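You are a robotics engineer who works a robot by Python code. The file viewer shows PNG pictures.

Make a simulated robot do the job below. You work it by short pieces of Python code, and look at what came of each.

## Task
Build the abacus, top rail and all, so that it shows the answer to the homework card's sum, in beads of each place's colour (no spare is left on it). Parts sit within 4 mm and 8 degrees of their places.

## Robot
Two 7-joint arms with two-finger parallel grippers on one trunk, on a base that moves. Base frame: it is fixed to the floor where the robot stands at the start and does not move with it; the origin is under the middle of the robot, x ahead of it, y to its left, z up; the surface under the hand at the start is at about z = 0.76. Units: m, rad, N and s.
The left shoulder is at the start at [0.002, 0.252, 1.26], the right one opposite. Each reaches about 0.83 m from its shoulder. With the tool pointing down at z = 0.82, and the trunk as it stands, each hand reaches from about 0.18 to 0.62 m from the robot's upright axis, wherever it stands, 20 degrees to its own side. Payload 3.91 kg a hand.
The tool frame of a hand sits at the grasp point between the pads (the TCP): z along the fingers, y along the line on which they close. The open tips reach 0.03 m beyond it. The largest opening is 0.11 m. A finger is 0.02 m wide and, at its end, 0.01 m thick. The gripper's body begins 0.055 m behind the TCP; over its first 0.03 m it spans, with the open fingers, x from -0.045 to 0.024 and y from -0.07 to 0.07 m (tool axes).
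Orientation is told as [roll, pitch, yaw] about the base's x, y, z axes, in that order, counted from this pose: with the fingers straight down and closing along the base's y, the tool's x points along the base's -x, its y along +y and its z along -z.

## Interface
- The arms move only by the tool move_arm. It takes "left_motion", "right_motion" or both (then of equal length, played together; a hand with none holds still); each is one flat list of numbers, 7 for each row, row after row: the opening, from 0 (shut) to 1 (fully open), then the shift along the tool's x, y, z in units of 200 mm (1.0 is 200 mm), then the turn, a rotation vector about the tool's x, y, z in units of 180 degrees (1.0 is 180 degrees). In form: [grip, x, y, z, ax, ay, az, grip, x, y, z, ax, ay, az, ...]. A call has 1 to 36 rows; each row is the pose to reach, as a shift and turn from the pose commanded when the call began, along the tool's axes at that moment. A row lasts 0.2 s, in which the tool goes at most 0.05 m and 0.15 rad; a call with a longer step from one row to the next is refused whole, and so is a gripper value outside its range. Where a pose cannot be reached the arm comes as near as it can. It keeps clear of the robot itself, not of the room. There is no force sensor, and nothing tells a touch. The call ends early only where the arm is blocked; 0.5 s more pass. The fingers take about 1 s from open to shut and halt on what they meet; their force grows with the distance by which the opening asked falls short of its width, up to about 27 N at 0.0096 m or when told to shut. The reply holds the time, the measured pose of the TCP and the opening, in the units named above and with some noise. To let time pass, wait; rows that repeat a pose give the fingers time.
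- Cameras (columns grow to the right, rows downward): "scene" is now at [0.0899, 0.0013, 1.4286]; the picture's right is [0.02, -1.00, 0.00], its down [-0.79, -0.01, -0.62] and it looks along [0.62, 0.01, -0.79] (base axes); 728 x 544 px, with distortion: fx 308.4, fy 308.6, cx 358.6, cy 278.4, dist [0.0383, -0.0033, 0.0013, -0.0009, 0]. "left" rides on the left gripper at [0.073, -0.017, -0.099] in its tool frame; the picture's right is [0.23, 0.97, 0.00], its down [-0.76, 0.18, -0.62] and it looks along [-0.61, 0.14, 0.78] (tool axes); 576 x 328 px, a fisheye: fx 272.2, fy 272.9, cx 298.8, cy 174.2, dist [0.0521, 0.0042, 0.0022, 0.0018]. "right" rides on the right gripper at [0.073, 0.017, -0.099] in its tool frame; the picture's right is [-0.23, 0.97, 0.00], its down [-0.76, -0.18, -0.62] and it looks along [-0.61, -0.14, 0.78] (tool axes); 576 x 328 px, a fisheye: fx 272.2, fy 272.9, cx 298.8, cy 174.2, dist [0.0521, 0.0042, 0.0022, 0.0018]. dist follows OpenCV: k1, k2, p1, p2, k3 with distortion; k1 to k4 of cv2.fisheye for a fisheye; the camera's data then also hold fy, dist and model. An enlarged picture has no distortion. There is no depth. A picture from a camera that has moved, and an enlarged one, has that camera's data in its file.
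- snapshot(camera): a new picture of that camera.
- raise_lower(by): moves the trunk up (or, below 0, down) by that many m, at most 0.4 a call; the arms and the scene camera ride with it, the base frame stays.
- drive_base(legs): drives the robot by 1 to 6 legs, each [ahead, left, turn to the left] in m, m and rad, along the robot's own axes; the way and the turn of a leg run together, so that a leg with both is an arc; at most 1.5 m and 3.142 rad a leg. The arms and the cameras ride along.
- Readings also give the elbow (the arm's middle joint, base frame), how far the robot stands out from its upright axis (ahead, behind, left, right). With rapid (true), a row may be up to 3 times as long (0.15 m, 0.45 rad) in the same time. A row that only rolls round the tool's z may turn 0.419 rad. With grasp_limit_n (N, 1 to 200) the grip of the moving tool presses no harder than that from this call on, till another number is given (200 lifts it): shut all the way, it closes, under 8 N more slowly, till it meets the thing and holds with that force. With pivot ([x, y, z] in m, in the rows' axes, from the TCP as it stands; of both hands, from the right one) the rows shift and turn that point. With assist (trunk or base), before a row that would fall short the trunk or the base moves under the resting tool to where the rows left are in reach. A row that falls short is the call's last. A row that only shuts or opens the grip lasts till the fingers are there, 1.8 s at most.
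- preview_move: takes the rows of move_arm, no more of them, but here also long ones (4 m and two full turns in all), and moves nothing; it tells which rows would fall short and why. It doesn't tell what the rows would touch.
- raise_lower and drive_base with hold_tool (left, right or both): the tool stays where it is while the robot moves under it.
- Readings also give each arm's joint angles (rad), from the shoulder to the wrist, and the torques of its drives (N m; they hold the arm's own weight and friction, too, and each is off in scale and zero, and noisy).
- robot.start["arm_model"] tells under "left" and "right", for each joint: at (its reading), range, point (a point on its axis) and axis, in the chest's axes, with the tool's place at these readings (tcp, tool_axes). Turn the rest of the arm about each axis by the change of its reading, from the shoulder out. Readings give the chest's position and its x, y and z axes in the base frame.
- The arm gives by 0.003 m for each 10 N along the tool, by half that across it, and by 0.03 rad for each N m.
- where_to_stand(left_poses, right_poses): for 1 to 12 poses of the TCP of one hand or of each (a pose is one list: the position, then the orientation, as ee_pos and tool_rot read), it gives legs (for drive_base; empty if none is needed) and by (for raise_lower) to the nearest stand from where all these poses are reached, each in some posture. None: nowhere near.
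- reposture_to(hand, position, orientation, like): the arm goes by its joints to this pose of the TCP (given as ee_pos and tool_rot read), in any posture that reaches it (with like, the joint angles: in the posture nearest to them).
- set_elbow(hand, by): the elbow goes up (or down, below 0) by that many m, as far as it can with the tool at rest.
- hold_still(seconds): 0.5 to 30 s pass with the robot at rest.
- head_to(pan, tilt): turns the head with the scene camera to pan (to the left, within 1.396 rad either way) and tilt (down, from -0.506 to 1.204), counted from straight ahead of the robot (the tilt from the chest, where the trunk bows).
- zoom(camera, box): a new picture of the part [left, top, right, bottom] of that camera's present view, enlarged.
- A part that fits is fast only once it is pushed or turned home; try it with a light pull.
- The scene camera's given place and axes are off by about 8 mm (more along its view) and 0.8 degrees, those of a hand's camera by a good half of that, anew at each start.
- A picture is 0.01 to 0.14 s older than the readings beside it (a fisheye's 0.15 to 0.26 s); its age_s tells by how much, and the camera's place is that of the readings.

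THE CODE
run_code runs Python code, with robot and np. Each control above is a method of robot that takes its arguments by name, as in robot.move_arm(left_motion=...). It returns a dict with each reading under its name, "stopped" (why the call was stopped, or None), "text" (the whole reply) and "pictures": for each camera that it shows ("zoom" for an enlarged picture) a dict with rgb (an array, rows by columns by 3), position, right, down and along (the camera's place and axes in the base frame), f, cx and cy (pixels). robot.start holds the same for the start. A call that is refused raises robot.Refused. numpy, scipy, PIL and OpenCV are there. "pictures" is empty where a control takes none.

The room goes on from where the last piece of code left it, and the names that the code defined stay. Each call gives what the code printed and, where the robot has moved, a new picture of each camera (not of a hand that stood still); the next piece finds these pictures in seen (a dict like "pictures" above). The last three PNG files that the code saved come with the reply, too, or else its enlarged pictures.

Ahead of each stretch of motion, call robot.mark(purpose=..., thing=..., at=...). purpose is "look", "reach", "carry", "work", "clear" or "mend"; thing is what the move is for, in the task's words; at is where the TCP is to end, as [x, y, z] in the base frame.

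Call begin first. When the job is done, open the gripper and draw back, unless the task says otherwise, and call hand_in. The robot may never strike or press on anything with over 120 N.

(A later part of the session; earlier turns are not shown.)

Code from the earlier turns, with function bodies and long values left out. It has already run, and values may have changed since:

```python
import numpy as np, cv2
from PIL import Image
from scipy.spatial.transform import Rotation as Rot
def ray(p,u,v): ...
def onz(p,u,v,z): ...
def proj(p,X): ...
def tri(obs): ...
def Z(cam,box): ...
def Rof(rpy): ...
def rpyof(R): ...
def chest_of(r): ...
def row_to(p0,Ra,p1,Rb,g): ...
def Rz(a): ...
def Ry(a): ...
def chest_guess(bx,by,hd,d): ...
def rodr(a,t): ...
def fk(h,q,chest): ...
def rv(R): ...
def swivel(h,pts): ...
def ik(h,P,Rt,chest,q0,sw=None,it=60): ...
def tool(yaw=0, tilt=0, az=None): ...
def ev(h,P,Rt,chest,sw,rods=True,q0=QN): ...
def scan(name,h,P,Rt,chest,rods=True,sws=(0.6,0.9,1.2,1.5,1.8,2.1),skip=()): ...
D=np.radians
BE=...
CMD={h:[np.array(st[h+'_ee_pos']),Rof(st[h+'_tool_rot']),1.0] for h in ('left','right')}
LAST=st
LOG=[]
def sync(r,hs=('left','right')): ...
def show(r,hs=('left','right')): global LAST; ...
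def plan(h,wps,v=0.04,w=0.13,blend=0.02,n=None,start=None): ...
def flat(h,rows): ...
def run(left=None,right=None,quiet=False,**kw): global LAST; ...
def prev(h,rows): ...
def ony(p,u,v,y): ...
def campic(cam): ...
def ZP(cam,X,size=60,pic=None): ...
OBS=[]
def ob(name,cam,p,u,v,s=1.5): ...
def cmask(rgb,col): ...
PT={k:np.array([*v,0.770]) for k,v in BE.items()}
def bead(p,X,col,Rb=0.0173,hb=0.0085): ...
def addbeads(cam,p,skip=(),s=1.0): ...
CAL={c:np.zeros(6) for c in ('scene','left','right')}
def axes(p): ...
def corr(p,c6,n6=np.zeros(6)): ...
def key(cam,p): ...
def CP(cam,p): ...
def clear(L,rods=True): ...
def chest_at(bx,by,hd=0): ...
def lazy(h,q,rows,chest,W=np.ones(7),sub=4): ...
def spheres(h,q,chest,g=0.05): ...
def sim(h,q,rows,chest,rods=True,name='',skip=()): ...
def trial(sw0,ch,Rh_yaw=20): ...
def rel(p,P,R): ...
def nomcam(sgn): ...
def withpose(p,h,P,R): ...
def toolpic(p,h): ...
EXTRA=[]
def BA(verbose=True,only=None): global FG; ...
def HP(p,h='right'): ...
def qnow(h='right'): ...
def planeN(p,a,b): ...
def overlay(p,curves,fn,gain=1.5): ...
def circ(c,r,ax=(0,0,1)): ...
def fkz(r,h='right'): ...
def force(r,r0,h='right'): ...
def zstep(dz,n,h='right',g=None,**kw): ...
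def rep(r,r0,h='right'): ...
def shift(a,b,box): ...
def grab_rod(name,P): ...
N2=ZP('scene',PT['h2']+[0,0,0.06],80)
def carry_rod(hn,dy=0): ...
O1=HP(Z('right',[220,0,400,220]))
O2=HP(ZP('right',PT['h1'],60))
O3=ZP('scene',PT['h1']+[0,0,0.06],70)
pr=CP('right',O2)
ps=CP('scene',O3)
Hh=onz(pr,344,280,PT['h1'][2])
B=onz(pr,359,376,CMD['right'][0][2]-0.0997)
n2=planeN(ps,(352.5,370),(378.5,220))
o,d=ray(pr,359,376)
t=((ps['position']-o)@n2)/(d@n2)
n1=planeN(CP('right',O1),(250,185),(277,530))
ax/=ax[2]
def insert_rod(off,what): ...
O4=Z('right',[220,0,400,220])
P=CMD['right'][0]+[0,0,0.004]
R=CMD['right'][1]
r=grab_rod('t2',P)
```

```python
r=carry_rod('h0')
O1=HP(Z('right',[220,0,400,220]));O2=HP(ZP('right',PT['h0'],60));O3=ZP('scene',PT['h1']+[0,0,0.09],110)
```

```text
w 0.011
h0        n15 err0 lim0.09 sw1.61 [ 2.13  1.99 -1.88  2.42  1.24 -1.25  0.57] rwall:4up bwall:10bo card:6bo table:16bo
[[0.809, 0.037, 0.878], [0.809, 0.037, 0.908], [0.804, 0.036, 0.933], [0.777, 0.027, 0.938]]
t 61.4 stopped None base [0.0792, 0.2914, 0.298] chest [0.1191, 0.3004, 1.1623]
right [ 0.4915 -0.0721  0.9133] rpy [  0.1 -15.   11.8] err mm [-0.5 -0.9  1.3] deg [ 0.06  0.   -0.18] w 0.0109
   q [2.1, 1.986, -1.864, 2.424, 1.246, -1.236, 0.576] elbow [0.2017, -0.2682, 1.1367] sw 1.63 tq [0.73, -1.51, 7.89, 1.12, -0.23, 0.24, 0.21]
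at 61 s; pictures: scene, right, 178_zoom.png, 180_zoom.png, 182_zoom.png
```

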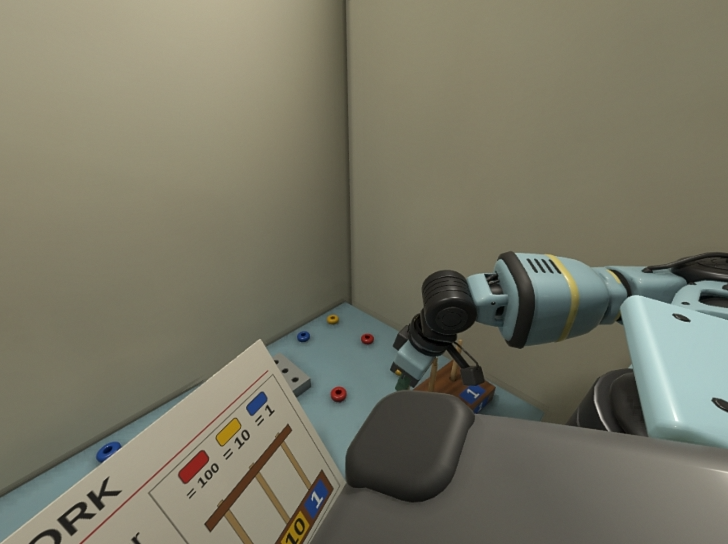

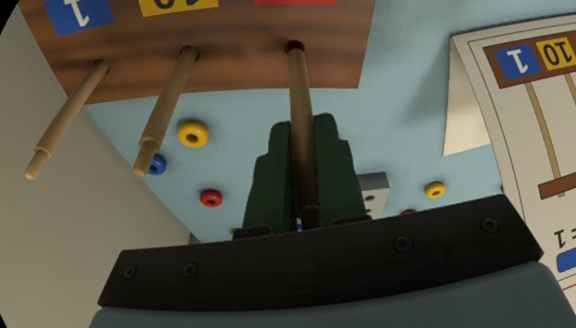

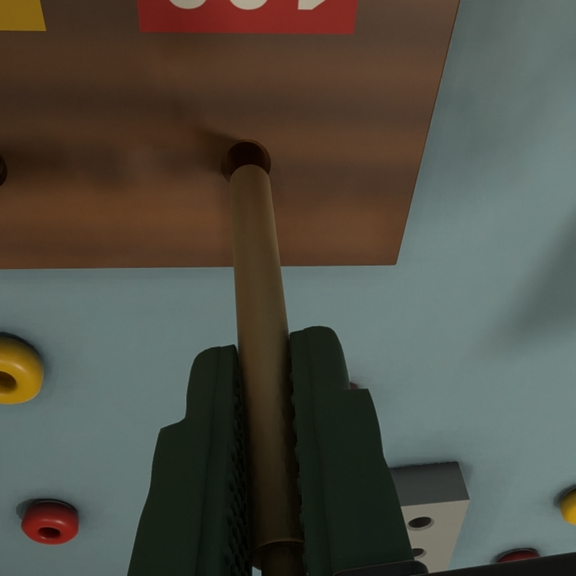

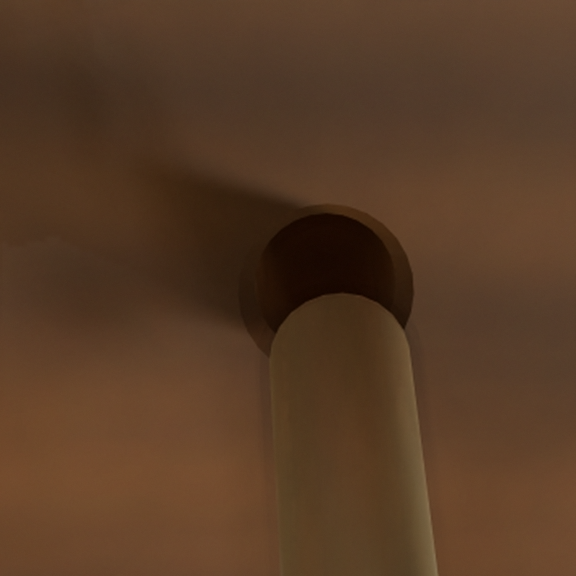

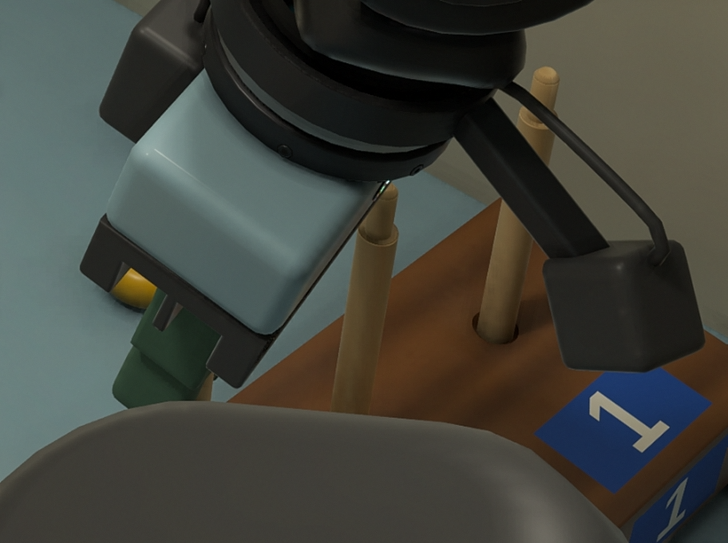

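```python
ob('h0','right',O2,326,291,2)
pr=corr(O2,CAL['right']);Hh=onz(pr,326,291,PT['h0'][2]);B=onz(pr,341,360,CMD['right'][0][2]-0.1002);off=(B-Hh)[:2];print(Hh,B,off*1000)
# standing rods' tips, for the beads
Q1=HP(Z('right',[110,120,190,200]));Q2=HP(Z('right',[5,130,75,200]))
if np.abs(off).max()<0.003:
    r=insert_rod(off,'third rod into the 100s hole, pressed to the bottom')
    O4=Z('right',[220,0,400,220]);print('slip',shift(O1,O4,(252,525,305,575)))
```

```text
[ 0.4925 -0.072   0.7986] [ 0.4917 -0.0713  0.8118] [-0.8123  0.7089]
cmd z 0.8675 read [ 0.492  -0.0708  0.871 ] fk d [  0.9   0.5 -40.9] F [ 0.1  0.8 -7.4] rot [ 0.01 -0.07 -0.2 ] w 0.0109 None
slip [0.2 0.6]
at 63 s; pictures: scene, right, 184_zoom.png, 185_zoom.png, 187_zoom.png
```

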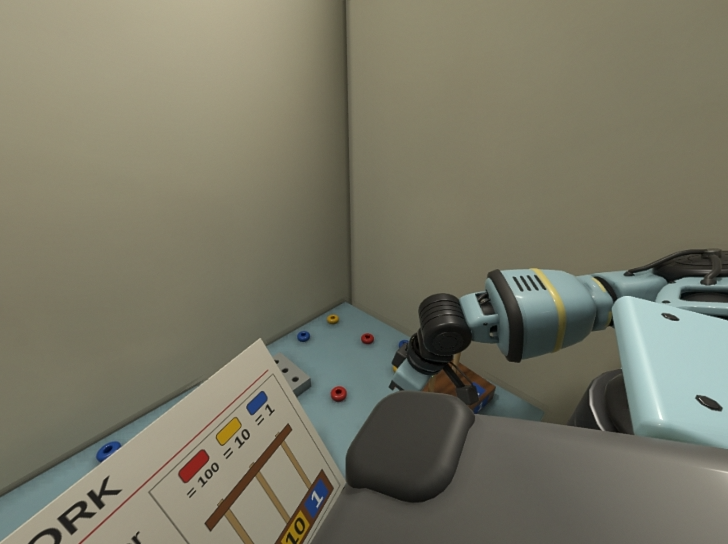

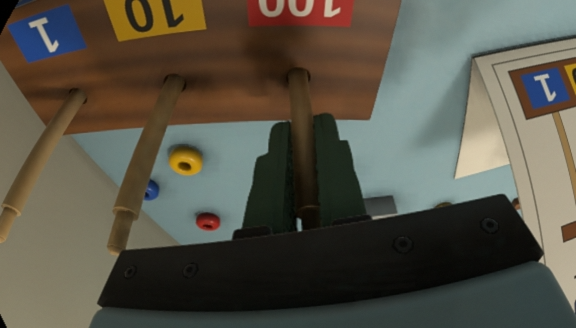

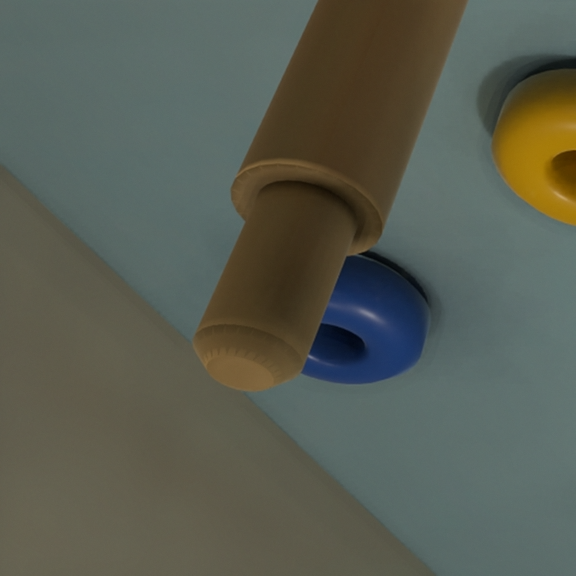

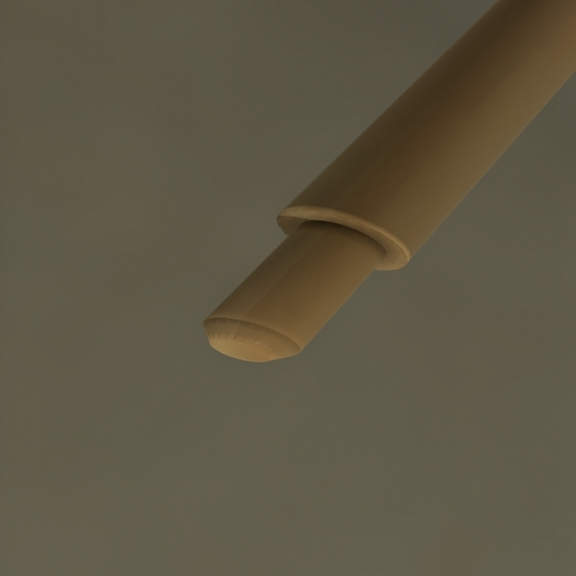

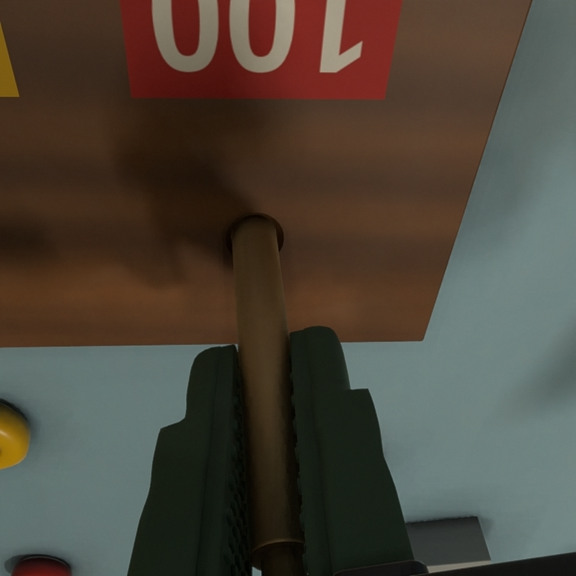

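```python
ob('r1','right',Q1,250,356,2.5);ob('r2','right',Q2,254,339,2.5);ob('r2','scene',N2,414,75,2.5);ob('r2','scene',O3,545,77,2)
PT['r1']=np.r_[PT['h1'][:2],.911];PT['r2']=np.r_[PT['h2'][:2],.911]
EXTRA[:]=[lambda X,c:(X['r1'][2]-X['r2'][2])/0.0002]
BA(only=('h0','h1','h2','r1','r2','red1','red2','yel1','yel2','yel3','blue1'))
HOLES=np.array([PT[h][:2] for h in ('h0','h1','h2')])
def btool(th):
    bx=np.interp(np.degrees(th),[0,12,25,38],[0,.002,.004,.005]);d=np.array([np.sin(th),0,np.cos(th)])
    return np.array([bx,0,(np.array([.0098,0,.0299])@d-0.0067-bx*d[0])/d[2]])
BP=dict(red1=(0,12,0,12),red2=(0,-25,12,10),yel1=(1,-45,0,0),yel2=(1,-22,38,-2),yel3=(1,100,25,5),blue1=(2,-70,15,5))
def poses(n):
    hi,yg,th,yh=BP[n];Rg=tool(D(yg),D(th));Rh=tool(D(yh),D(th));b=btool(D(th))
    return hi,Rg,Rh,b,PT[n]-Rg@b
def half(Ra,Rb,t=.5): return Rot.from_rotvec(Rot.from_matrix(Rb@Ra.T).as_rotvec()*t).as_matrix()@Ra
VIA=dict(yel3=np.array([0.745,0.02,0.90]))
def reach_rows(n,s):
    hi,Rg,Rh,b,G=poses(n);P=s[0];zt=0.965
    if n in VIA: w=[(np.r_[P[:2],zt],None,0.5),(VIA[n],Rg,0.5),(G+[0,-0.015,0.055],Rg,0.5),(G,Rg,0.5)]
    else:
        top=np.r_[G[:2],0.90];far=np.linalg.norm((G-P)[:2]);f=min(0.8,0.13/far)
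        w=[(np.r_[P[:2],zt],None,0.5),(np.r_[(P+(G-P)*f)[:2],zt],half(s[1],Rg,min(1,1.3*f)),0.5),(G+[0,0,0.06] if far>0.25 else top,Rg,0.5),(G,Rg,0.5)]
    return plan('right',w,v=0.038,blend=0.015,start=s)
def carry_rows(n,s,b,tip):
    hi,Rg,Rh,_,G=poses(n);P=s[0];T=np.r_[tip[:2],0.929]-Rh@b;far=np.linalg.norm((T-P)[:2]);f=1-min(0.85,0.12/far)
    if n in VIA: w=[(P+[0,-0.005,0.05],None,0),(VIA[n],None,0),(T+[0.09,0.04,0.015],half(Rg,Rh,.75),0)]
    else: w=[(P+[0,0,0.05 if far>0.25 else 0.1],None,0),(np.r_[(P+(T-P)*f)[:2],T[2]+0.015],half(Rg,Rh,max(0,1.3*f-0.3)),0)]
    return plan('right',w+[(T+[0,0,0.013],Rh,0),(T,Rh,0)],v=0.034,blend=0.011,start=s)
# dry run of all six trips
def fingers_vs_rods(rows,skip_hole=None):
    dmin=1
    for (Pa,Ra,ga),(Pb,Rb,gb) in zip(rows[:-1],rows[1:]):
        for t in (0,.25,.5,.75):
            P=Pa+(Pb-Pa)*t;R=half(Ra,Rb,t)
            pts=[[x,y,z] for x in (-.026,.026) for y in (-.07,-.035,0,.035,.07) for z in (-.055,-.1)]+[[x,y,z] for x in (.058,.1) for y in (0,.035) for z in (-.085,-.125)]+[[-.045,y,-.075] for y in (-.03,0,.03)]
            for X in P+np.array(pts)@R.T:
                for hx,hy in HOLES: dmin=min(dmin,np.linalg.norm(X-[hx,hy,min(X[2],0.9135)])-0.006)
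    return round(dmin*100,1)
ch=chest_of(LAST);q=qnow();s=(CMD['right'][0]+[0,0,.004],CMD['right'][1],0.3)
for n in BP:
    hi,Rg,Rh,b,G=poses(n)
    rows=reach_rows(n,s);q=sim('right',q,rows,ch,True,n,('body','cam','wrist'));a=fingers_vs_rods(rows);s=rows[-1]
    rows=carry_rows(n,s,b,HOLES[hi]);rows+=plan('right',[(rows[-1][0]-[0,0,0.085],None,0)],v=0.02,start=rows[-1]);q=sim('right',q,rows,ch,True,' place',('body','cam','wrist'));s=rows[-1];print('      body-rods',a,fingers_vs_rods(rows))
```

```text
rms 0.29 worst [('yel1', 'right', array([1.9, 0.5])), ('h2', 'scene', array([-1.2, -0.3])), ('red1', 'scene', array([-0.3,  0.7]))] FG [0.0097 0.0007 0.0299]
scene [-0.7  7.7 -5.7  2.8 -3.4  5.4] sd [1.7 1.7 1.5 2.1 2.1 1.7]
left [ 1.4  1.9 -0.3 -2.9  0.1  0.7] sd [1.8 1.6 1.4 2.8 2.6 2.1]
right [-2.7 -0.4  2.  -2.8 -5.  -2.7] sd [0.3 0.5 0.8 1.9 1.6 1.2]
blue1 [ 0.6502 -0.263   0.7671] [0.8 0.6 1.1]
h0 [ 0.4919 -0.0713  0.7989] [0.6 0.4 1. ]
h1 [ 0.4883 -0.1512  0.7989] [0.6 0.4 1. ]
h2 [ 0.4847 -0.231   0.7989] [0.6 0.5 1. ]
r1 [ 0.4871 -0.1503  0.9119] [2.8 2.1 2.7]
r2 [ 0.4833 -0.2291  0.9119] [2.6 4.  2.7]
red1 [ 0.6464 -0.0278  0.7673] [0.7 0.4 1. ]
red2 [ 0.7405 -0.2063  0.7671] [0.9 0.6 1.1]
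yel1 [ 0.603  -0.1901  0.7671] [0.7 0.5 1.1]
yel2 [ 0.8774 -0.1889  0.7672] [1.1 0.8 1.1]
yel3 [0.7556 0.1575 0.7671] [0.9 0.8 1.1]
pose noise rms [0.42 0.45 0.38 0.42 0.4  0.42]
red1      n13 err0 lim0.08 sw1.88 [ 1.83  1.24 -1.88  1.65  1.47 -1.1   0.53] rwall:4up bwall:24bo card:8bo table:7bo rods:5fo
 place    n20 err0 lim0.20 sw1.74 [ 2.02  1.78 -1.92  2.26  1.35 -1.31  0.59] rwall:4up bwall:24bo card:8bo table:8bo rods:6fo
      body-rods 1.8 0.7
red2      n15 err0 lim0.20 sw2.00 [ 1.8   1.23 -1.89  1.07  1.64 -0.91  0.61] rwall:4up bwall:16bo card:13bo table:7bo rods:8fo
 place    n22 err0 lim0.08 sw1.74 [ 2.04  1.92 -1.98  2.37  1.16 -1.15  0.66] rwall:4up bwall:16bo card:13bo table:9bo rods:8fo
      body-rods 1.4 1.2
yel1      n17 err0 lim0.09 sw1.98 [ 1.9   1.54 -2.    1.55  1.58 -1.03  1.09] rwall:4up bwall:27bo card:14bo table:7bo rods:3fo
 place    n22 err0 lim0.35 sw1.72 [ 2.07  1.94 -1.93  2.12  1.39 -1.33  0.5 ] rwall:4up bwall:27bo card:19bo table:8bo rods:4fo
      body-rods 2.0 2.0
yel2      n17 err0 lim0.35 sw2.04 [ 1.69  0.93 -1.86  0.68  1.41 -0.51  0.74] rwall:4up bwall:6bo card:18fo table:3ca rods:7fo
 place    n25 err0 lim0.03 sw1.72 [ 2.13  2.35 -2.16  2.38  0.72 -0.73  0.68] rwall:4up bwall:6bo card:19fo table:5ca rods:8fo
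      body-rods 2.5 2.2
yel3      n23 err0 lim0.03 sw1.77 [ 1.74  0.74 -1.7   0.99  2.04 -1.07 -1.39] rwall:4up bwall:9bo card:4fo table:6ca rods:7up
 place    n30 err0 lim0.14 sw1.78 [ 2.01  2.2  -1.99  2.3   1.09 -0.86  0.45] rwall:4up bwall:9bo card:4fo table:8ca rods:8up
      body-rods 2.8 1.1
blue1     n19 err0 lim0.14 sw2.00 [ 1.75  1.46 -1.85  1.36  1.36 -1.01  1.55] rwall:4up bwall:23bo card:21bo table:7bo rods:4fo
 place    n26 err0 lim0.35 sw1.73 [ 2.05  2.18 -1.91  2.04  1.38 -1.05  0.11] rwall:4up bwall:23bo card:24ca table:9bo rods:4fo
      body-rods 2.0 1.1
at 63 s; pictures: none, as the robot has not moved
```

```python
def go_bead(n):
    hi,Rg,Rh,b,G=poses(n);rows=reach_rows(n,tuple(CMD['right']))
    sim('right',qnow(),rows,chest_of(LAST),True,n,('body','cam','wrist'))
    pv=robot.preview_move(right_motion=flat('right',rows))['text']
    if 'every row' not in pv: print(pv);return None
    robot.mark(purpose='reach',thing={'r':'red','y':'yellow','b':'blue'}[n[0]]+' bead',at=G.tolist())
    r=run(right=rows)
    p=HP(Z('right',[235,60,375,200]));pc=corr(p,CAL['right']);m=bead(pc,PT[n],n[0]);print('seen',m)
    if m:
        X=onz(pc,m[0],m[1],PT[n][2]);print('bead world',X,'rel plan mm',((X-PT[n])*1000).round(1),'in tool',Rg.T@(X-CMD['right'][0]),'want',b)
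    return p
P=CMD['right'][0]+[0,0,0.004];R=CMD['right'][1]
robot.mark(purpose='clear',thing='third rod',at=[P[0],P[1],0.96])
r=run(right=[(P,R,0.0),(P,R,0.3),(P,R,0.3)],quiet=True);print(r['right_grip_width'])
U1=go_bead('red1')
U2=ZP('scene',PT['red1']+[0,0,0.02],70);U3=ZP('scene',PT['h1']+[0,0,0.10],100)
```

```text
0.0328
red1      n13 err0 lim0.08 sw1.87 [ 1.84  1.24 -1.87  1.65  1.47 -1.11  0.53] rwall:4up bwall:24bo card:8bo table:7bo rods:5fo
t 67.3 stopped None base [0.0791, 0.2914, 0.298] chest [0.1186, 0.3018, 1.1644]
right [ 0.6465 -0.028   0.7894] rpy [ 0.  -0.1 12. ] err mm [ 0.1 -0.2 -1.1] deg [ 0.02 -0.11 -0.03] w 0.055
   q [1.845, 1.239, -1.901, 1.644, 1.473, -1.094, 0.525] elbow [0.4268, -0.1862, 1.1243] sw 1.89 tq [12.43, 2.32, 8.83, -0.17, 0.02, 0.1, 0.19]
seen (np.float64(228.0055962596769), np.float64(393.7876577629892), 0.9549384126311519)
bead world [ 0.6536 -0.036   0.7673] rel plan mm [ 7.2 -8.2  0. ] in tool [-0.0053 -0.0095  0.0232] want [0.     0.     0.0232]
at 67 s; pictures: scene, right, 192_zoom.png, 194_zoom.png, 196_zoom.png
```

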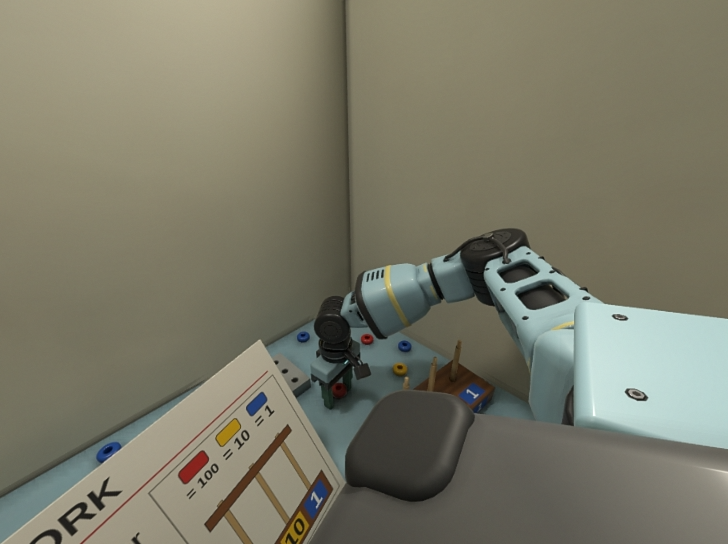

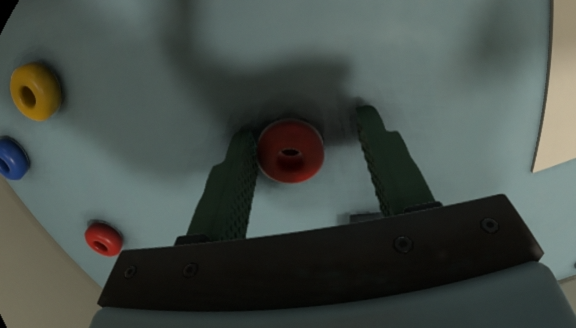

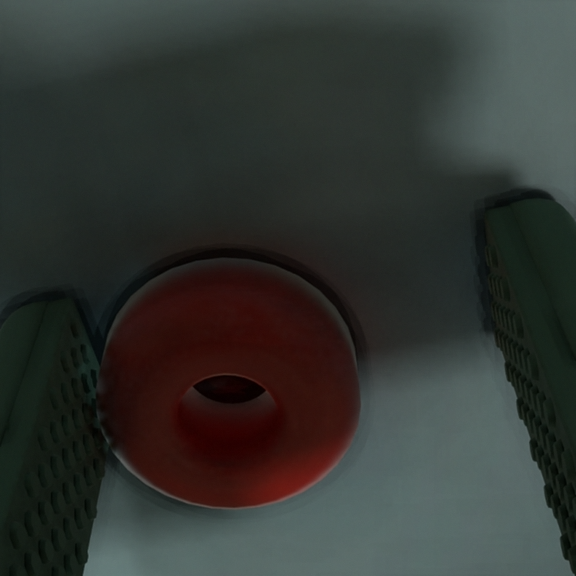

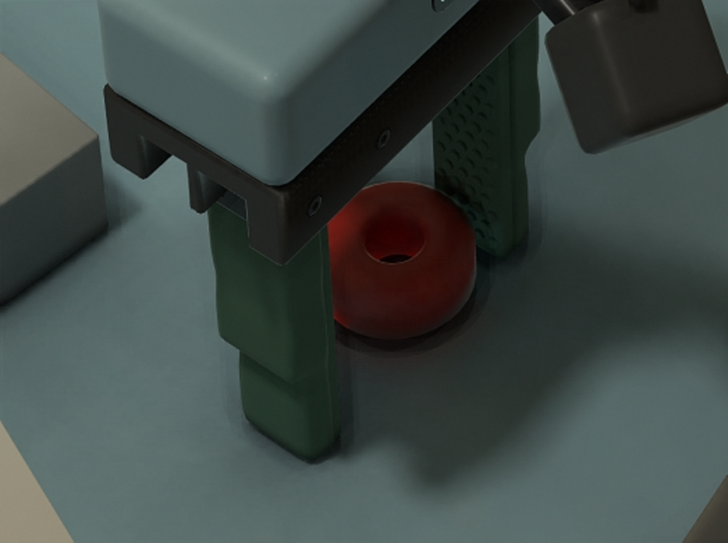

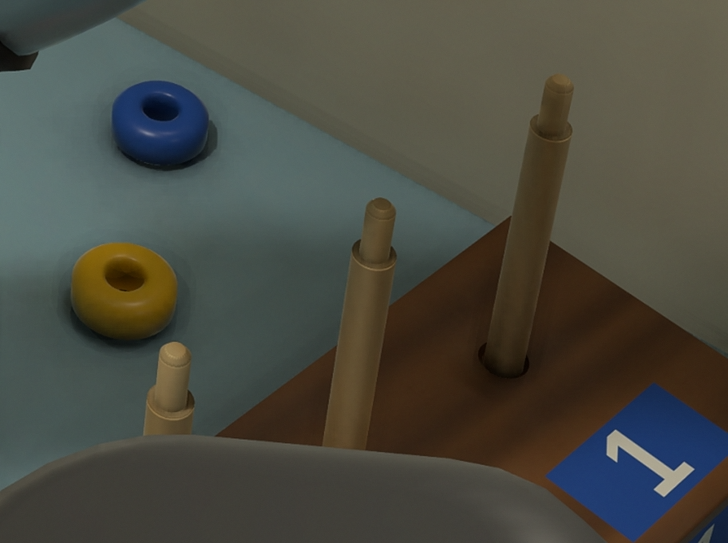

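```python
ps=CP('scene',U2);print(proj(ps,PT['red1']),onz(ps,400,259,0.7673))
ps3=CP('scene',U3);print([(n,proj(ps3,PT[n]).round(0),bead(ps3,PT[n],n[0])) for n in ('yel1','blue1')])
pc=corr(U1,CAL['right']);print(onz(pc,229,383,0.7673),onz(toolpic(U1,'right'),229,383,0.0225))
s=(P,R,0.3);rows=reach_rows('red1',s)
o=lazy('right',LOG[-2]['right_joint angles'],rows,chest_of(LAST))
for x,(q,e) in zip(rows,o): print(x[0].round(4),np.degrees(rpyof(x[1])).round(1),round(x[2],2),q.round(2))
print(LOG[-2]['t'],LOG[-1]['t'],LOG[-2]['chest position'],LOG[-1]['chest position'],force(LOG[-1],LOG[-2]))
```

```text
[389.8802 302.6998] [ 0.6541 -0.0369  0.7673]
[('yel1', array([124., 290.]), (np.float64(123.51346991273556), np.float64(289.3494156482759), 1.0808402963369033)), ('blue1', array([159., 123.]), (np.float64(158.64532869951788), np.float64(122.15983573701156), 1.0607790735303955))]
[ 0.6518 -0.0358  0.7673] [-0.0041 -0.0092  0.0225]
[ 0.4928 -0.0719  0.8806] [  0. -15.  12.] 0.32 [ 2.06  1.95 -1.97  2.39  1.15 -1.13  0.61]
[ 0.4928 -0.0719  0.9133] [  0. -15.  12.] 0.39 [ 2.09  1.98 -1.86  2.42  1.24 -1.23  0.57]
[ 0.4935 -0.0717  0.9481] [ -0.  -14.9  12. ] 0.46 [ 2.12  1.99 -1.75  2.43  1.35 -1.34  0.55]
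[ 0.5118 -0.0664  0.9646] [  0.  -12.7  12. ] 0.5 [ 2.14  1.9  -1.7   2.37  1.42 -1.42  0.57]
[ 0.5457 -0.0567  0.965 ] [ 0.  -8.5 12. ] 0.5 [ 2.14  1.74 -1.7   2.24  1.47 -1.46  0.59]
[ 0.5799 -0.0469  0.965 ] [-0.  -4.4 12. ] 0.5 [ 2.14  1.6  -1.7   2.09  1.52 -1.51  0.58]
[ 0.6116 -0.0378  0.9608] [-0.  -0.7 12. ] 0.5 [ 2.13  1.47 -1.72  1.94  1.57 -1.53  0.55]
[ 0.63   -0.0325  0.9347] [ 0.  0. 12.] 0.5 [ 2.08  1.4  -1.75  1.85  1.55 -1.47  0.54]
[ 0.6433 -0.0287  0.9025] [ 0.  0. 12.] 0.5 [ 2.03  1.35 -1.78  1.79  1.53 -1.38  0.53]
[ 0.6464 -0.0278  0.8677] [ 0.  0. 12.] 0.5 [ 1.97  1.32 -1.82  1.75  1.51 -1.29  0.52]
[ 0.6464 -0.0278  0.8322] [ 0.  0. 12.] 0.5 [ 1.9   1.29 -1.85  1.71  1.49 -1.2   0.53]
[ 0.6464 -0.0278  0.7996] [ 0.  0. 12.] 0.5 [ 1.84  1.25 -1.88  1.66  1.47 -1.12  0.53]
[ 0.6464 -0.0278  0.7905] [ 0.  0. 12.] 0.5 [ 1.83  1.24 -1.88  1.64  1.47 -1.1   0.52]
64.3 67.3 [0.1188, 0.2998, 1.1607] [0.1186, 0.3018, 1.1644] [-0.6545 -4.625  21.3703]
at 67 s; pictures: none, as the robot has not moved
```

```python
import os
fs=sorted(f for f in os.listdir('.') if 'scene' in f)[-22:]
for f in fs:
    im=np.array(Image.open(f).convert('RGB'));m=cmask(im,'r')[375:410,322:356]
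    if m.sum(): print(f,(np.argwhere(m).mean(0)[::-1]+[322,375]).round(1),m.sum())
```

```text
at 67 s; pictures: none, as the robot has not moved
```

```python
print(os.getcwd(),sorted(os.listdir('.'))[-30:])
print([(r['t'],list(r['pictures'])) for r in LOG[-8:]])
for r in LOG[-8:]:
    p=r['pictures'].get('scene')
    if p is not None:
        m=cmask(p['rgb'],'r')[375:410,322:356]
        if m.sum(): print(r['t'],(np.argwhere(m).mean(0)[::-1]+[322,375]).round(1),m.sum())
```

```text
/workdir/runs/start0 ['.link', '.mark', '.new', '.shown', 'now.json', 'o1.png', 'o2.png', 'pics', 'printed.txt']
[(52.6, []), (53.5, []), (57.2, []), (57.9, []), (61.4, []), (63.4, []), (64.3, []), (67.3, [])]
at 67 s; pictures: none, as the robot has not moved
```

```python
fs=sorted(f for f in os.listdir('pics') if 'scene' in f)[-12:]
for f in fs:
    im=np.array(Image.open('pics/'+f).convert('RGB'));m=cmask(im,'r')[375:410,322:356]
    if m.sum(): print(f,(np.argwhere(m).mean(0)[::-1]+[322,375]).round(1),m.sum())
```

```text
Traceback (most recent call last):
  File "code64", line 4, in <module>
    im=np.array(Image.open('pics/'+f).convert('RGB'));m=cmask(im,'r')[375:410,322:356]
                ~~~~~~~~~~^^^^^^^^^^^
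PIL.UnidentifiedImageError: cannot identify image file 'pics/181_scene.json'
at 67 s; pictures: none, as the robot has not moved
```

```python
fs=sorted(f for f in os.listdir('pics') if 'scene' in f and f.endswith('.png'))[-12:]
for f in fs:
    im=np.array(Image.open('pics/'+f).convert('RGB'));m=cmask(im,'r')[375:410,322:356]
    if m.sum(): print(f,(np.argwhere(m).mean(0)[::-1]+[322,375]).round(1),m.sum())
```

```text
154_scene.png [337.8 394.4] 151
156_scene.png [337.8 394.4] 151
164_scene.png [338.1 393.9] 152
166_scene.png [338.1 393.9] 154
169_scene.png [338.2 393.8] 155
175_scene.png [338.2 393.6] 159
181_scene.png [338.2 393.9] 154
183_scene.png [338.2 393.8] 153
188_scene.png [338.3 393.5] 160
193_scene.png [338.9 389.8] 144
195_scene.png [338.8 389.7] 144
197_scene.png [338.8 389.8] 145
at 67 s; pictures: none, as the robot has not moved
```

```python
BE.pop('red1');OBS[:]=[(('red1_old',)+o[1:]) if o[0]=='red1' else o for o in OBS];PT['red1_old']=PT['red1'].copy()
P=CMD['right'][0].copy();R=CMD['right'][1];P2=P+[0.0063,-0.0083,0.0005]
robot.mark(purpose='mend',thing='red bead (centre the fingers on the nudged bead)',at=P2.tolist())
r=run(right=[((P+P2)/2,R,0.5),(P2,R,0.5),(P2,R,0.5),(P2,R,0.0)])
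V1=HP(Z('right',[235,60,375,200]));V2=ZP('scene',PT['red1']+[0,0,0.02],70)
```

```text
t 68.6 stopped None base [0.0792, 0.2914, 0.298] chest [0.1186, 0.3018, 1.1645]
right [ 0.6519 -0.0365  0.7911] rpy [ 0.  -0.1 12. ] err mm [-0.8 -0.4  0.1] deg [ 0.02 -0.11 -0.03] w 0.0338
   q [1.84, 1.239, -1.892, 1.611, 1.489, -1.094, 0.489] elbow [0.4268, -0.1862, 1.1243] sw 1.89 tq [13.62, 2.69, 8.91, 0.21, 0.07, -0.07, 0.15]
at 69 s; pictures: scene, right, 199_zoom.png, 201_zoom.png
```

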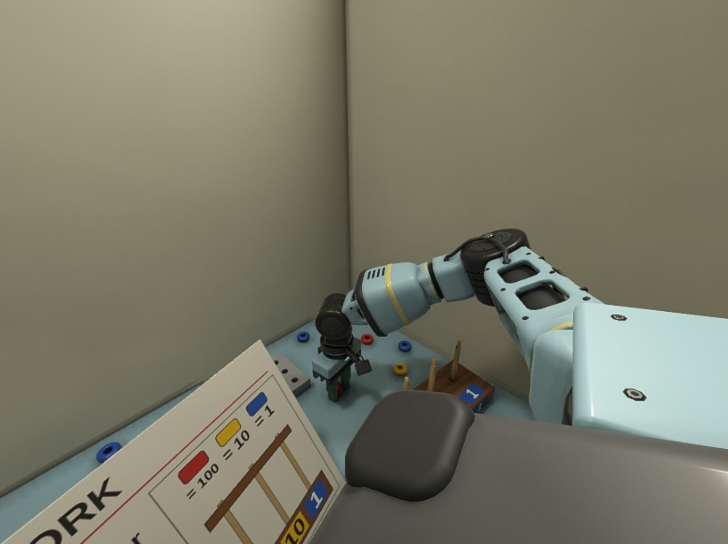

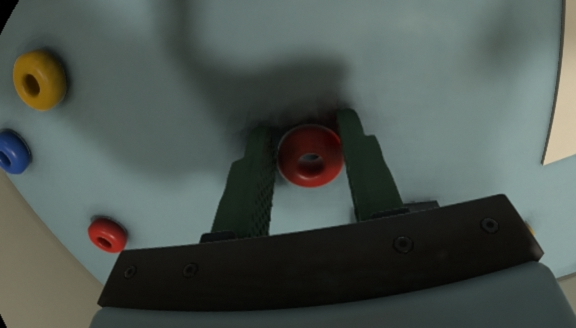

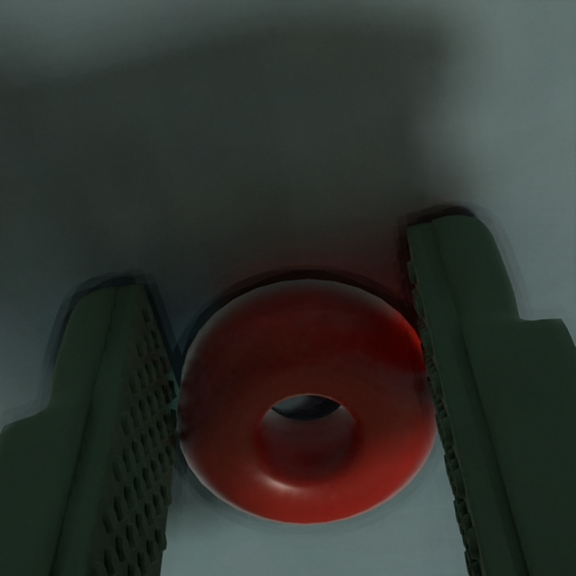

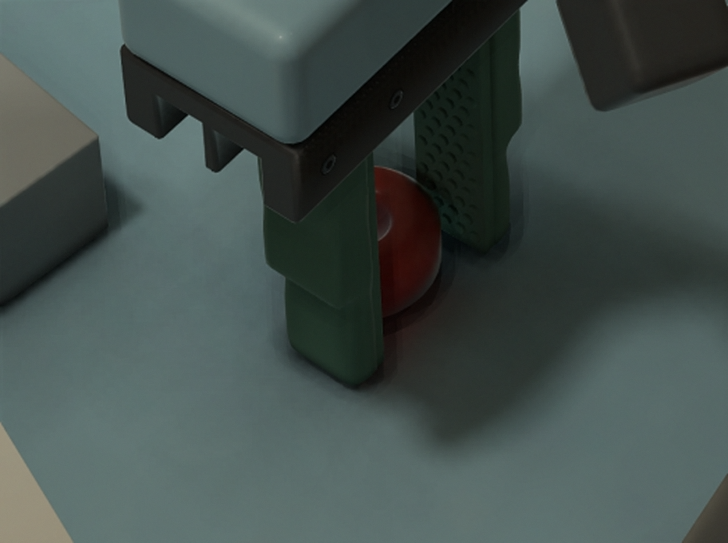

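```python
def inhand(p,uv,zw=0.7672):
    pc=corr(withpose(p,'right',*CMD['right'][:2]),CAL['right']);X=onz(pc,*uv,zw);return CMD['right'][1].T@(X-CMD['right'][0])
def slow_end(rows,P1,n):
    P0,R,g=rows[-1];return rows+[(P0+(P1-P0)*np.sin(np.pi/2*(i+1)/n),R,g) for i in range(n)]
def carry_rows(n,s,b,tip):
    hi,Rg,Rh,_,G=poses(n);P=s[0];T=np.r_[tip[:2],0.929]-Rh@b;far=np.linalg.norm((T-P)[:2]);f=1-min(0.85,0.11/far)
    if n in VIA: w=[(P+[0,-0.003,0.05],None,0),(VIA[n],None,0),(T+[0.09,0.04,0.02],half(Rg,Rh,.75),0)]
    else: w=[(P+[0,0,0.05 if far>0.25 else 0.1],None,0),(np.r_[(P+(T-P)*f)[:2],T[2]+0.022],half(Rg,Rh,max(0,1.3*f-0.3)),0)]
    rows=plan('right',w+[(T+[0,0,0.018],Rh,0)],v=0.03,blend=0.012,start=s)
    return slow_end(rows,T,3)
def carry_bead(n,b,tip):
    rows=carry_rows(n,tuple(CMD['right']),b,tip)
    sim('right',qnow(),rows,chest_of(LAST),True,n,('body','cam','wrist'))
    pv=robot.preview_move(right_motion=flat('right',rows))['text']
    if 'every row' not in pv: print(pv);return None
    robot.mark(purpose='carry',thing={'r':'red bead to the 100s rod','y':'yellow bead to the 10s rod','b':'blue bead to the 1s rod'}[n[0]],at=(rows[-1][0]-[0,0,0.083]).tolist())
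    r=run(right=rows)
    a=HP(Z('right',[235,40,375,200]));s=ZP('scene',np.r_[tip[:2],0.915],64)
    return a,s
b=inhand(V1,(309.5,401));print(b)
ps3=CP('scene',U3);print([onz(ps3,*uv,0.9115) for uv in ((175,356),(380.5,211),(559,86))])
W1,W2=carry_bead('red1',b,PT['h0'][:2])
```

```text
[-0.0104  0.0009  0.0238]
[array([ 0.4912, -0.0709,  0.9115]), array([ 0.4873, -0.1505,  0.9115]), array([ 0.4832, -0.2299,  0.9115])]
red1      n16 err0 lim0.17 sw1.55 [ 2.15  1.87 -1.73  2.34  1.52 -1.58  0.56] rwall:4up bwall:23bo card:8bo table:8bo rods:6fo
t 72.3 stopped None base [0.0792, 0.2914, 0.298] chest [0.1185, 0.3013, 1.1597]
right [ 0.4805 -0.0755  0.9527] rpy [ 0.1 -0.1 12. ] err mm [-1.4 -1.2 -0.1] deg [ 0.14 -0.09 -0.03] w 0.0338
   q [2.126, 1.869, -1.693, 2.34, 1.538, -1.583, 0.56] elbow [0.2396, -0.2687, 1.1406] sw 1.55 tq [2.94, -1.18, 7.99, 0.18, -0.01, 0.08, 0.19]
at 72 s; pictures: scene, right, 205_zoom.png, 207_zoom.png
```

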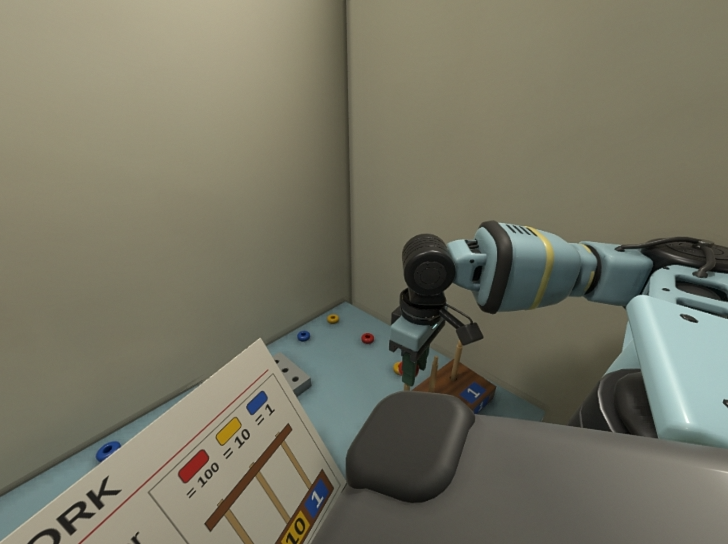

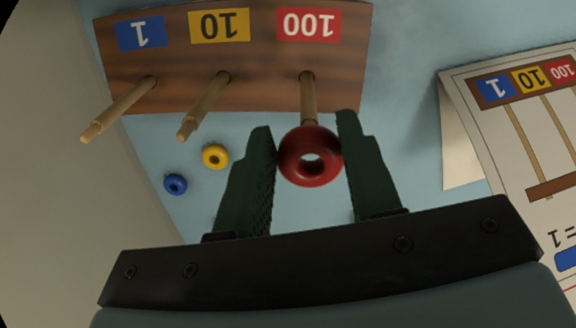

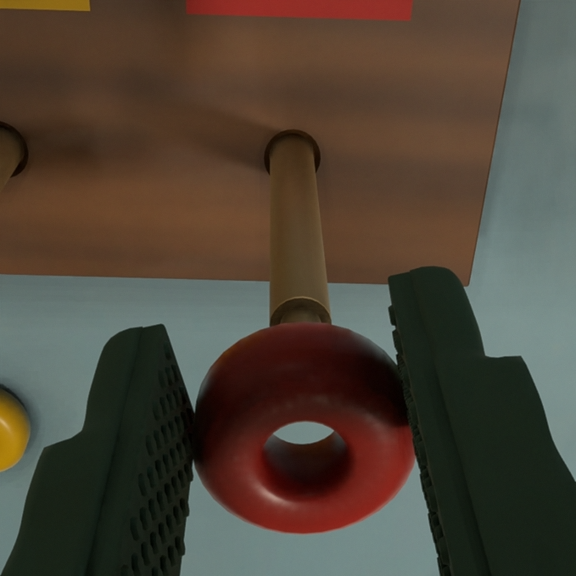

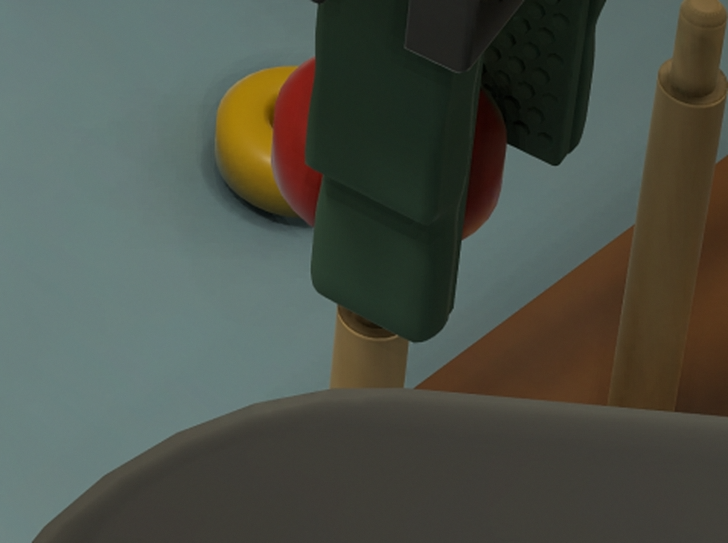

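```python
pr=corr(W1,CAL['right']);ps=CP('scene',W2)
def align(pr,ps,sh_r,sh_s,b_r,b_su):
    S=tri([(pr,*sh_r),(ps,*sh_s)]);print('shoulder',S)
    # pin the scene view on the shoulder seen by the hand camera
    Sx=onz(pr,*sh_r,0.8948);d=proj(ps,Sx)-sh_s
    o,dd=ray(pr,*b_r);ts=np.linspace(0.1,0.2,1001);us=np.array([proj(ps,o+dd*t) for t in ts])-d
    i=np.argmin(np.abs(us[:,0]-b_su));B=o+dd*ts[i]
    Bz=onz(pr,*b_r,(CMD['right'][0]+CMD['right'][1]@b)[2])
    print('shoulder(z known)',Sx,'bead two views',B,'v',us[i,1].round(),'bead one view',Bz,'off mm',((B-Sx)[:2]*1000).round(1),((Bz-Sx)[:2]*1000).round(1))
    return Sx,B,Bz
Sx,B,Bz=align(pr,ps,(300.5,318),(373,319),(305,427.5),389.5)
def torus(c,ax,Rb=0.0177,hb=0.0085):
    ax=np.array(ax,float);return [(circ(c+ax*z,r,ax),(0,255,0)) for z,r in ((0.003,Rb),(-0.003,Rb),(hb,0.009),(-hb,0.009),(0.004,0.0068),(-0.004,0.0068))]
overlay(pr,torus(B,[0,0,1])+[(circ(Sx,.006),(0,255,255))],'o1.png');overlay(ps,torus(B,[0,0,1])+[(circ(Sx,.006),(0,255,255))],'o2.png')
```

```text
shoulder (array([ 0.4916, -0.0716,  0.8925]), [0.0003, 0.0003])
shoulder(z known) [ 0.4901 -0.0717  0.8948] bead two views [ 0.4903 -0.0719  0.931 ] v 155.0 bead one view [ 0.4917 -0.0719  0.929 ] off mm [ 0.2 -0.2] [ 1.6 -0.2]
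at 72 s; pictures: o1.png, o2.png
```

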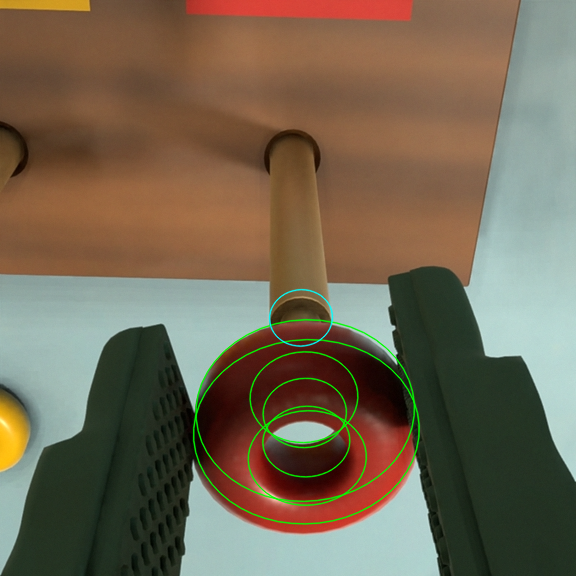

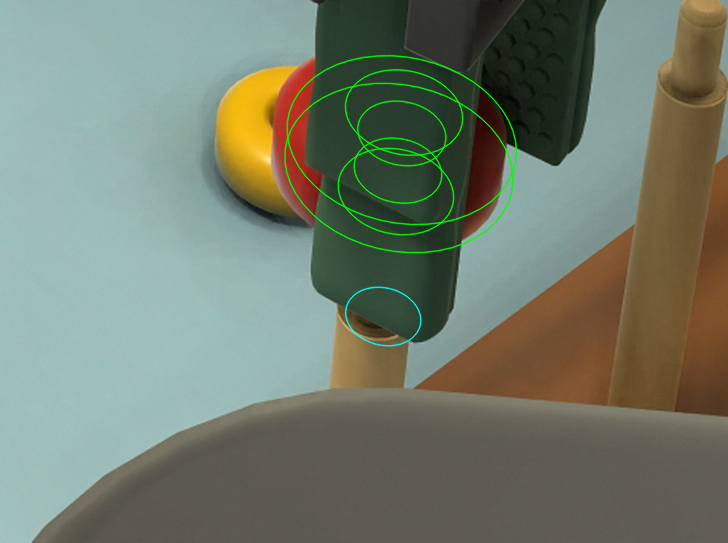

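```python
def thread(off,zend,what):
    r0=LAST;P0=CMD['right'][0].copy();R=CMD['right'][1];P=P0-np.r_[off,0];dz=0.929-zend
    zs=[0.002,0.006,0.011,0.017,0.023,0.029,0.036,0.044];rest=dz-zs[-1];k=int(np.ceil(rest/0.0095))
    zs+=[zs[-1]+rest*np.sin(np.pi/2*(i+1)/k)**1.0*0.5+rest*0.5*(i+1)/k for i in range(k)]
    robot.mark(purpose='carry',thing=what,at=(P-[0,0,dz]).tolist())
    r=run(right=[(P-[0,0,z],R,0) for z in zs],quiet=True);rep(r,r0);return r
r=thread([0.0002,-0.0002],0.846,'red bead down the 100s rod')
X1=HP(Z('right',[235,40,375,200]))
```

```text
cmd z 0.8698 read [ 0.4816 -0.0731  0.8699] fk d [ -0.4   1.  -83.3] F [-1.8  0.1  0.7] rot [ 0.14 -0.09 -0.14] w 0.0338 None
at 75 s; pictures: scene, right, 210_zoom.png
```

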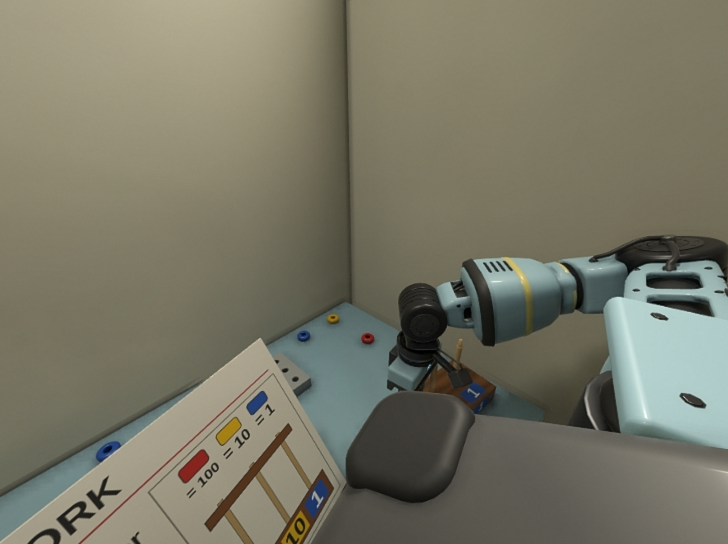

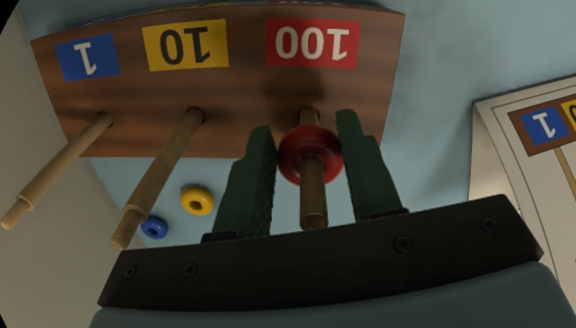

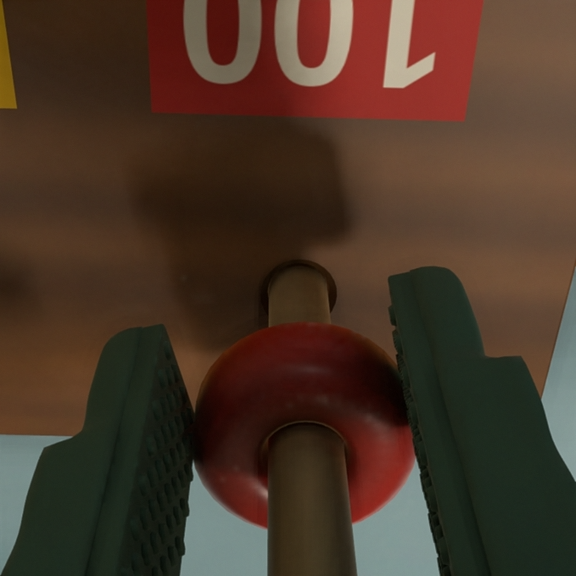

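```python
GO=0.62;PRE=0.04
def reach_rows(n,s):
    hi,Rg,Rh,b,G=poses(n);P=s[0];zt=0.972;E=G+[0,0,PRE]
    if n in VIA: w=[(np.r_[P[:2],zt],None,0.5),(VIA[n],Rg,GO),(G+[0,-0.02,PRE+0.025],Rg,GO)]
    else:
        far=np.linalg.norm((G-P)[:2]);f=min(0.8,0.13/far)
        w=[(np.r_[P[:2],zt],None,0.5),(np.r_[(P+(G-P)*f)[:2],zt],half(s[1],Rg,min(1,1.3*f)),GO),(G+[0,0,PRE+0.03] if far>0.25 else np.r_[G[:2],0.90],Rg,GO)]
    return plan('right',w+[(E,Rg,GO)],v=0.032,blend=0.015,start=s)
def release(what,g=0.5):
    P,R,_=CMD['right'];robot.mark(purpose='clear',thing=what,at=[P[0],P[1],0.97])
    r=run(right=[(P,R,g)],quiet=True);print('open',r['right_grip_width']);return r
def look_bead(n):
    hi,Rg,Rh,b,G=poses(n);p=HP(ZP('right',PT[n],130));pc=corr(p,CAL['right']);m=bead(pc,PT[n],n[0],0.0177);print('seen',m)
    if m:
        X=onz(pc,m[0],m[1],PT[n][2]);print('bead world',X,'rel plan mm',((X-PT[n])*1000).round(1),'in tool',Rg.T@(X-CMD['right'][0]),'want',b)
    return p
def go_bead(n):
    hi,Rg,Rh,b,G=poses(n);rows=reach_rows(n,tuple(CMD['right']))
    sim('right',qnow(),rows,chest_of(LAST),True,n,('body','cam','wrist'));print('body-rods',fingers_vs_rods(rows))
    pv=robot.preview_move(right_motion=flat('right',rows))['text']
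    if 'every row' not in pv: print(pv);return None
    robot.mark(purpose='reach',thing={'r':'red','y':'yellow','b':'blue'}[n[0]]+' bead',at=G.tolist())
    r=run(right=rows);return look_bead(n)
release('red bead on the 100s rod');X2=Z('right',[235,40,375,200])
U1=go_bead('red2')
```

```text
open 0.0549
red2      n17 err0 lim0.18 sw1.90 [ 1.88  1.29 -1.85  1.15  1.57 -1.02  0.63] rwall:4up bwall:16bo card:13bo table:11bo rods:8fo
body-rods 1.7
t 79.7 stopped None base [0.0792, 0.2914, 0.298] chest [0.1188, 0.3002, 1.1641]
right [ 0.7378 -0.205   0.8313] rpy [ -0.2 -12.  -25.1] err mm [ 0.2 -0.1 -0.4] deg [-0.17  0.04 -0.13] w 0.0681
   q [1.864, 1.281, -1.848, 1.143, 1.574, -1.009, 0.639] elbow [0.4138, -0.1964, 1.1312] sw 1.91 tq [13.23, 3.05, 7.94, -1.41, -0.19, 0.23, 0.21]
seen (np.float64(315.1333529643857), np.float64(309.74075869715244), 1.0146019589923818)
bead world [ 0.7409 -0.2058  0.7671] rel plan mm [0.4 0.5 0. ] in tool [0.0102 0.0006 0.0639] want [0.002  0.     0.0247]
at 80 s; pictures: scene, right, 213_zoom.png, 217_zoom.png
```

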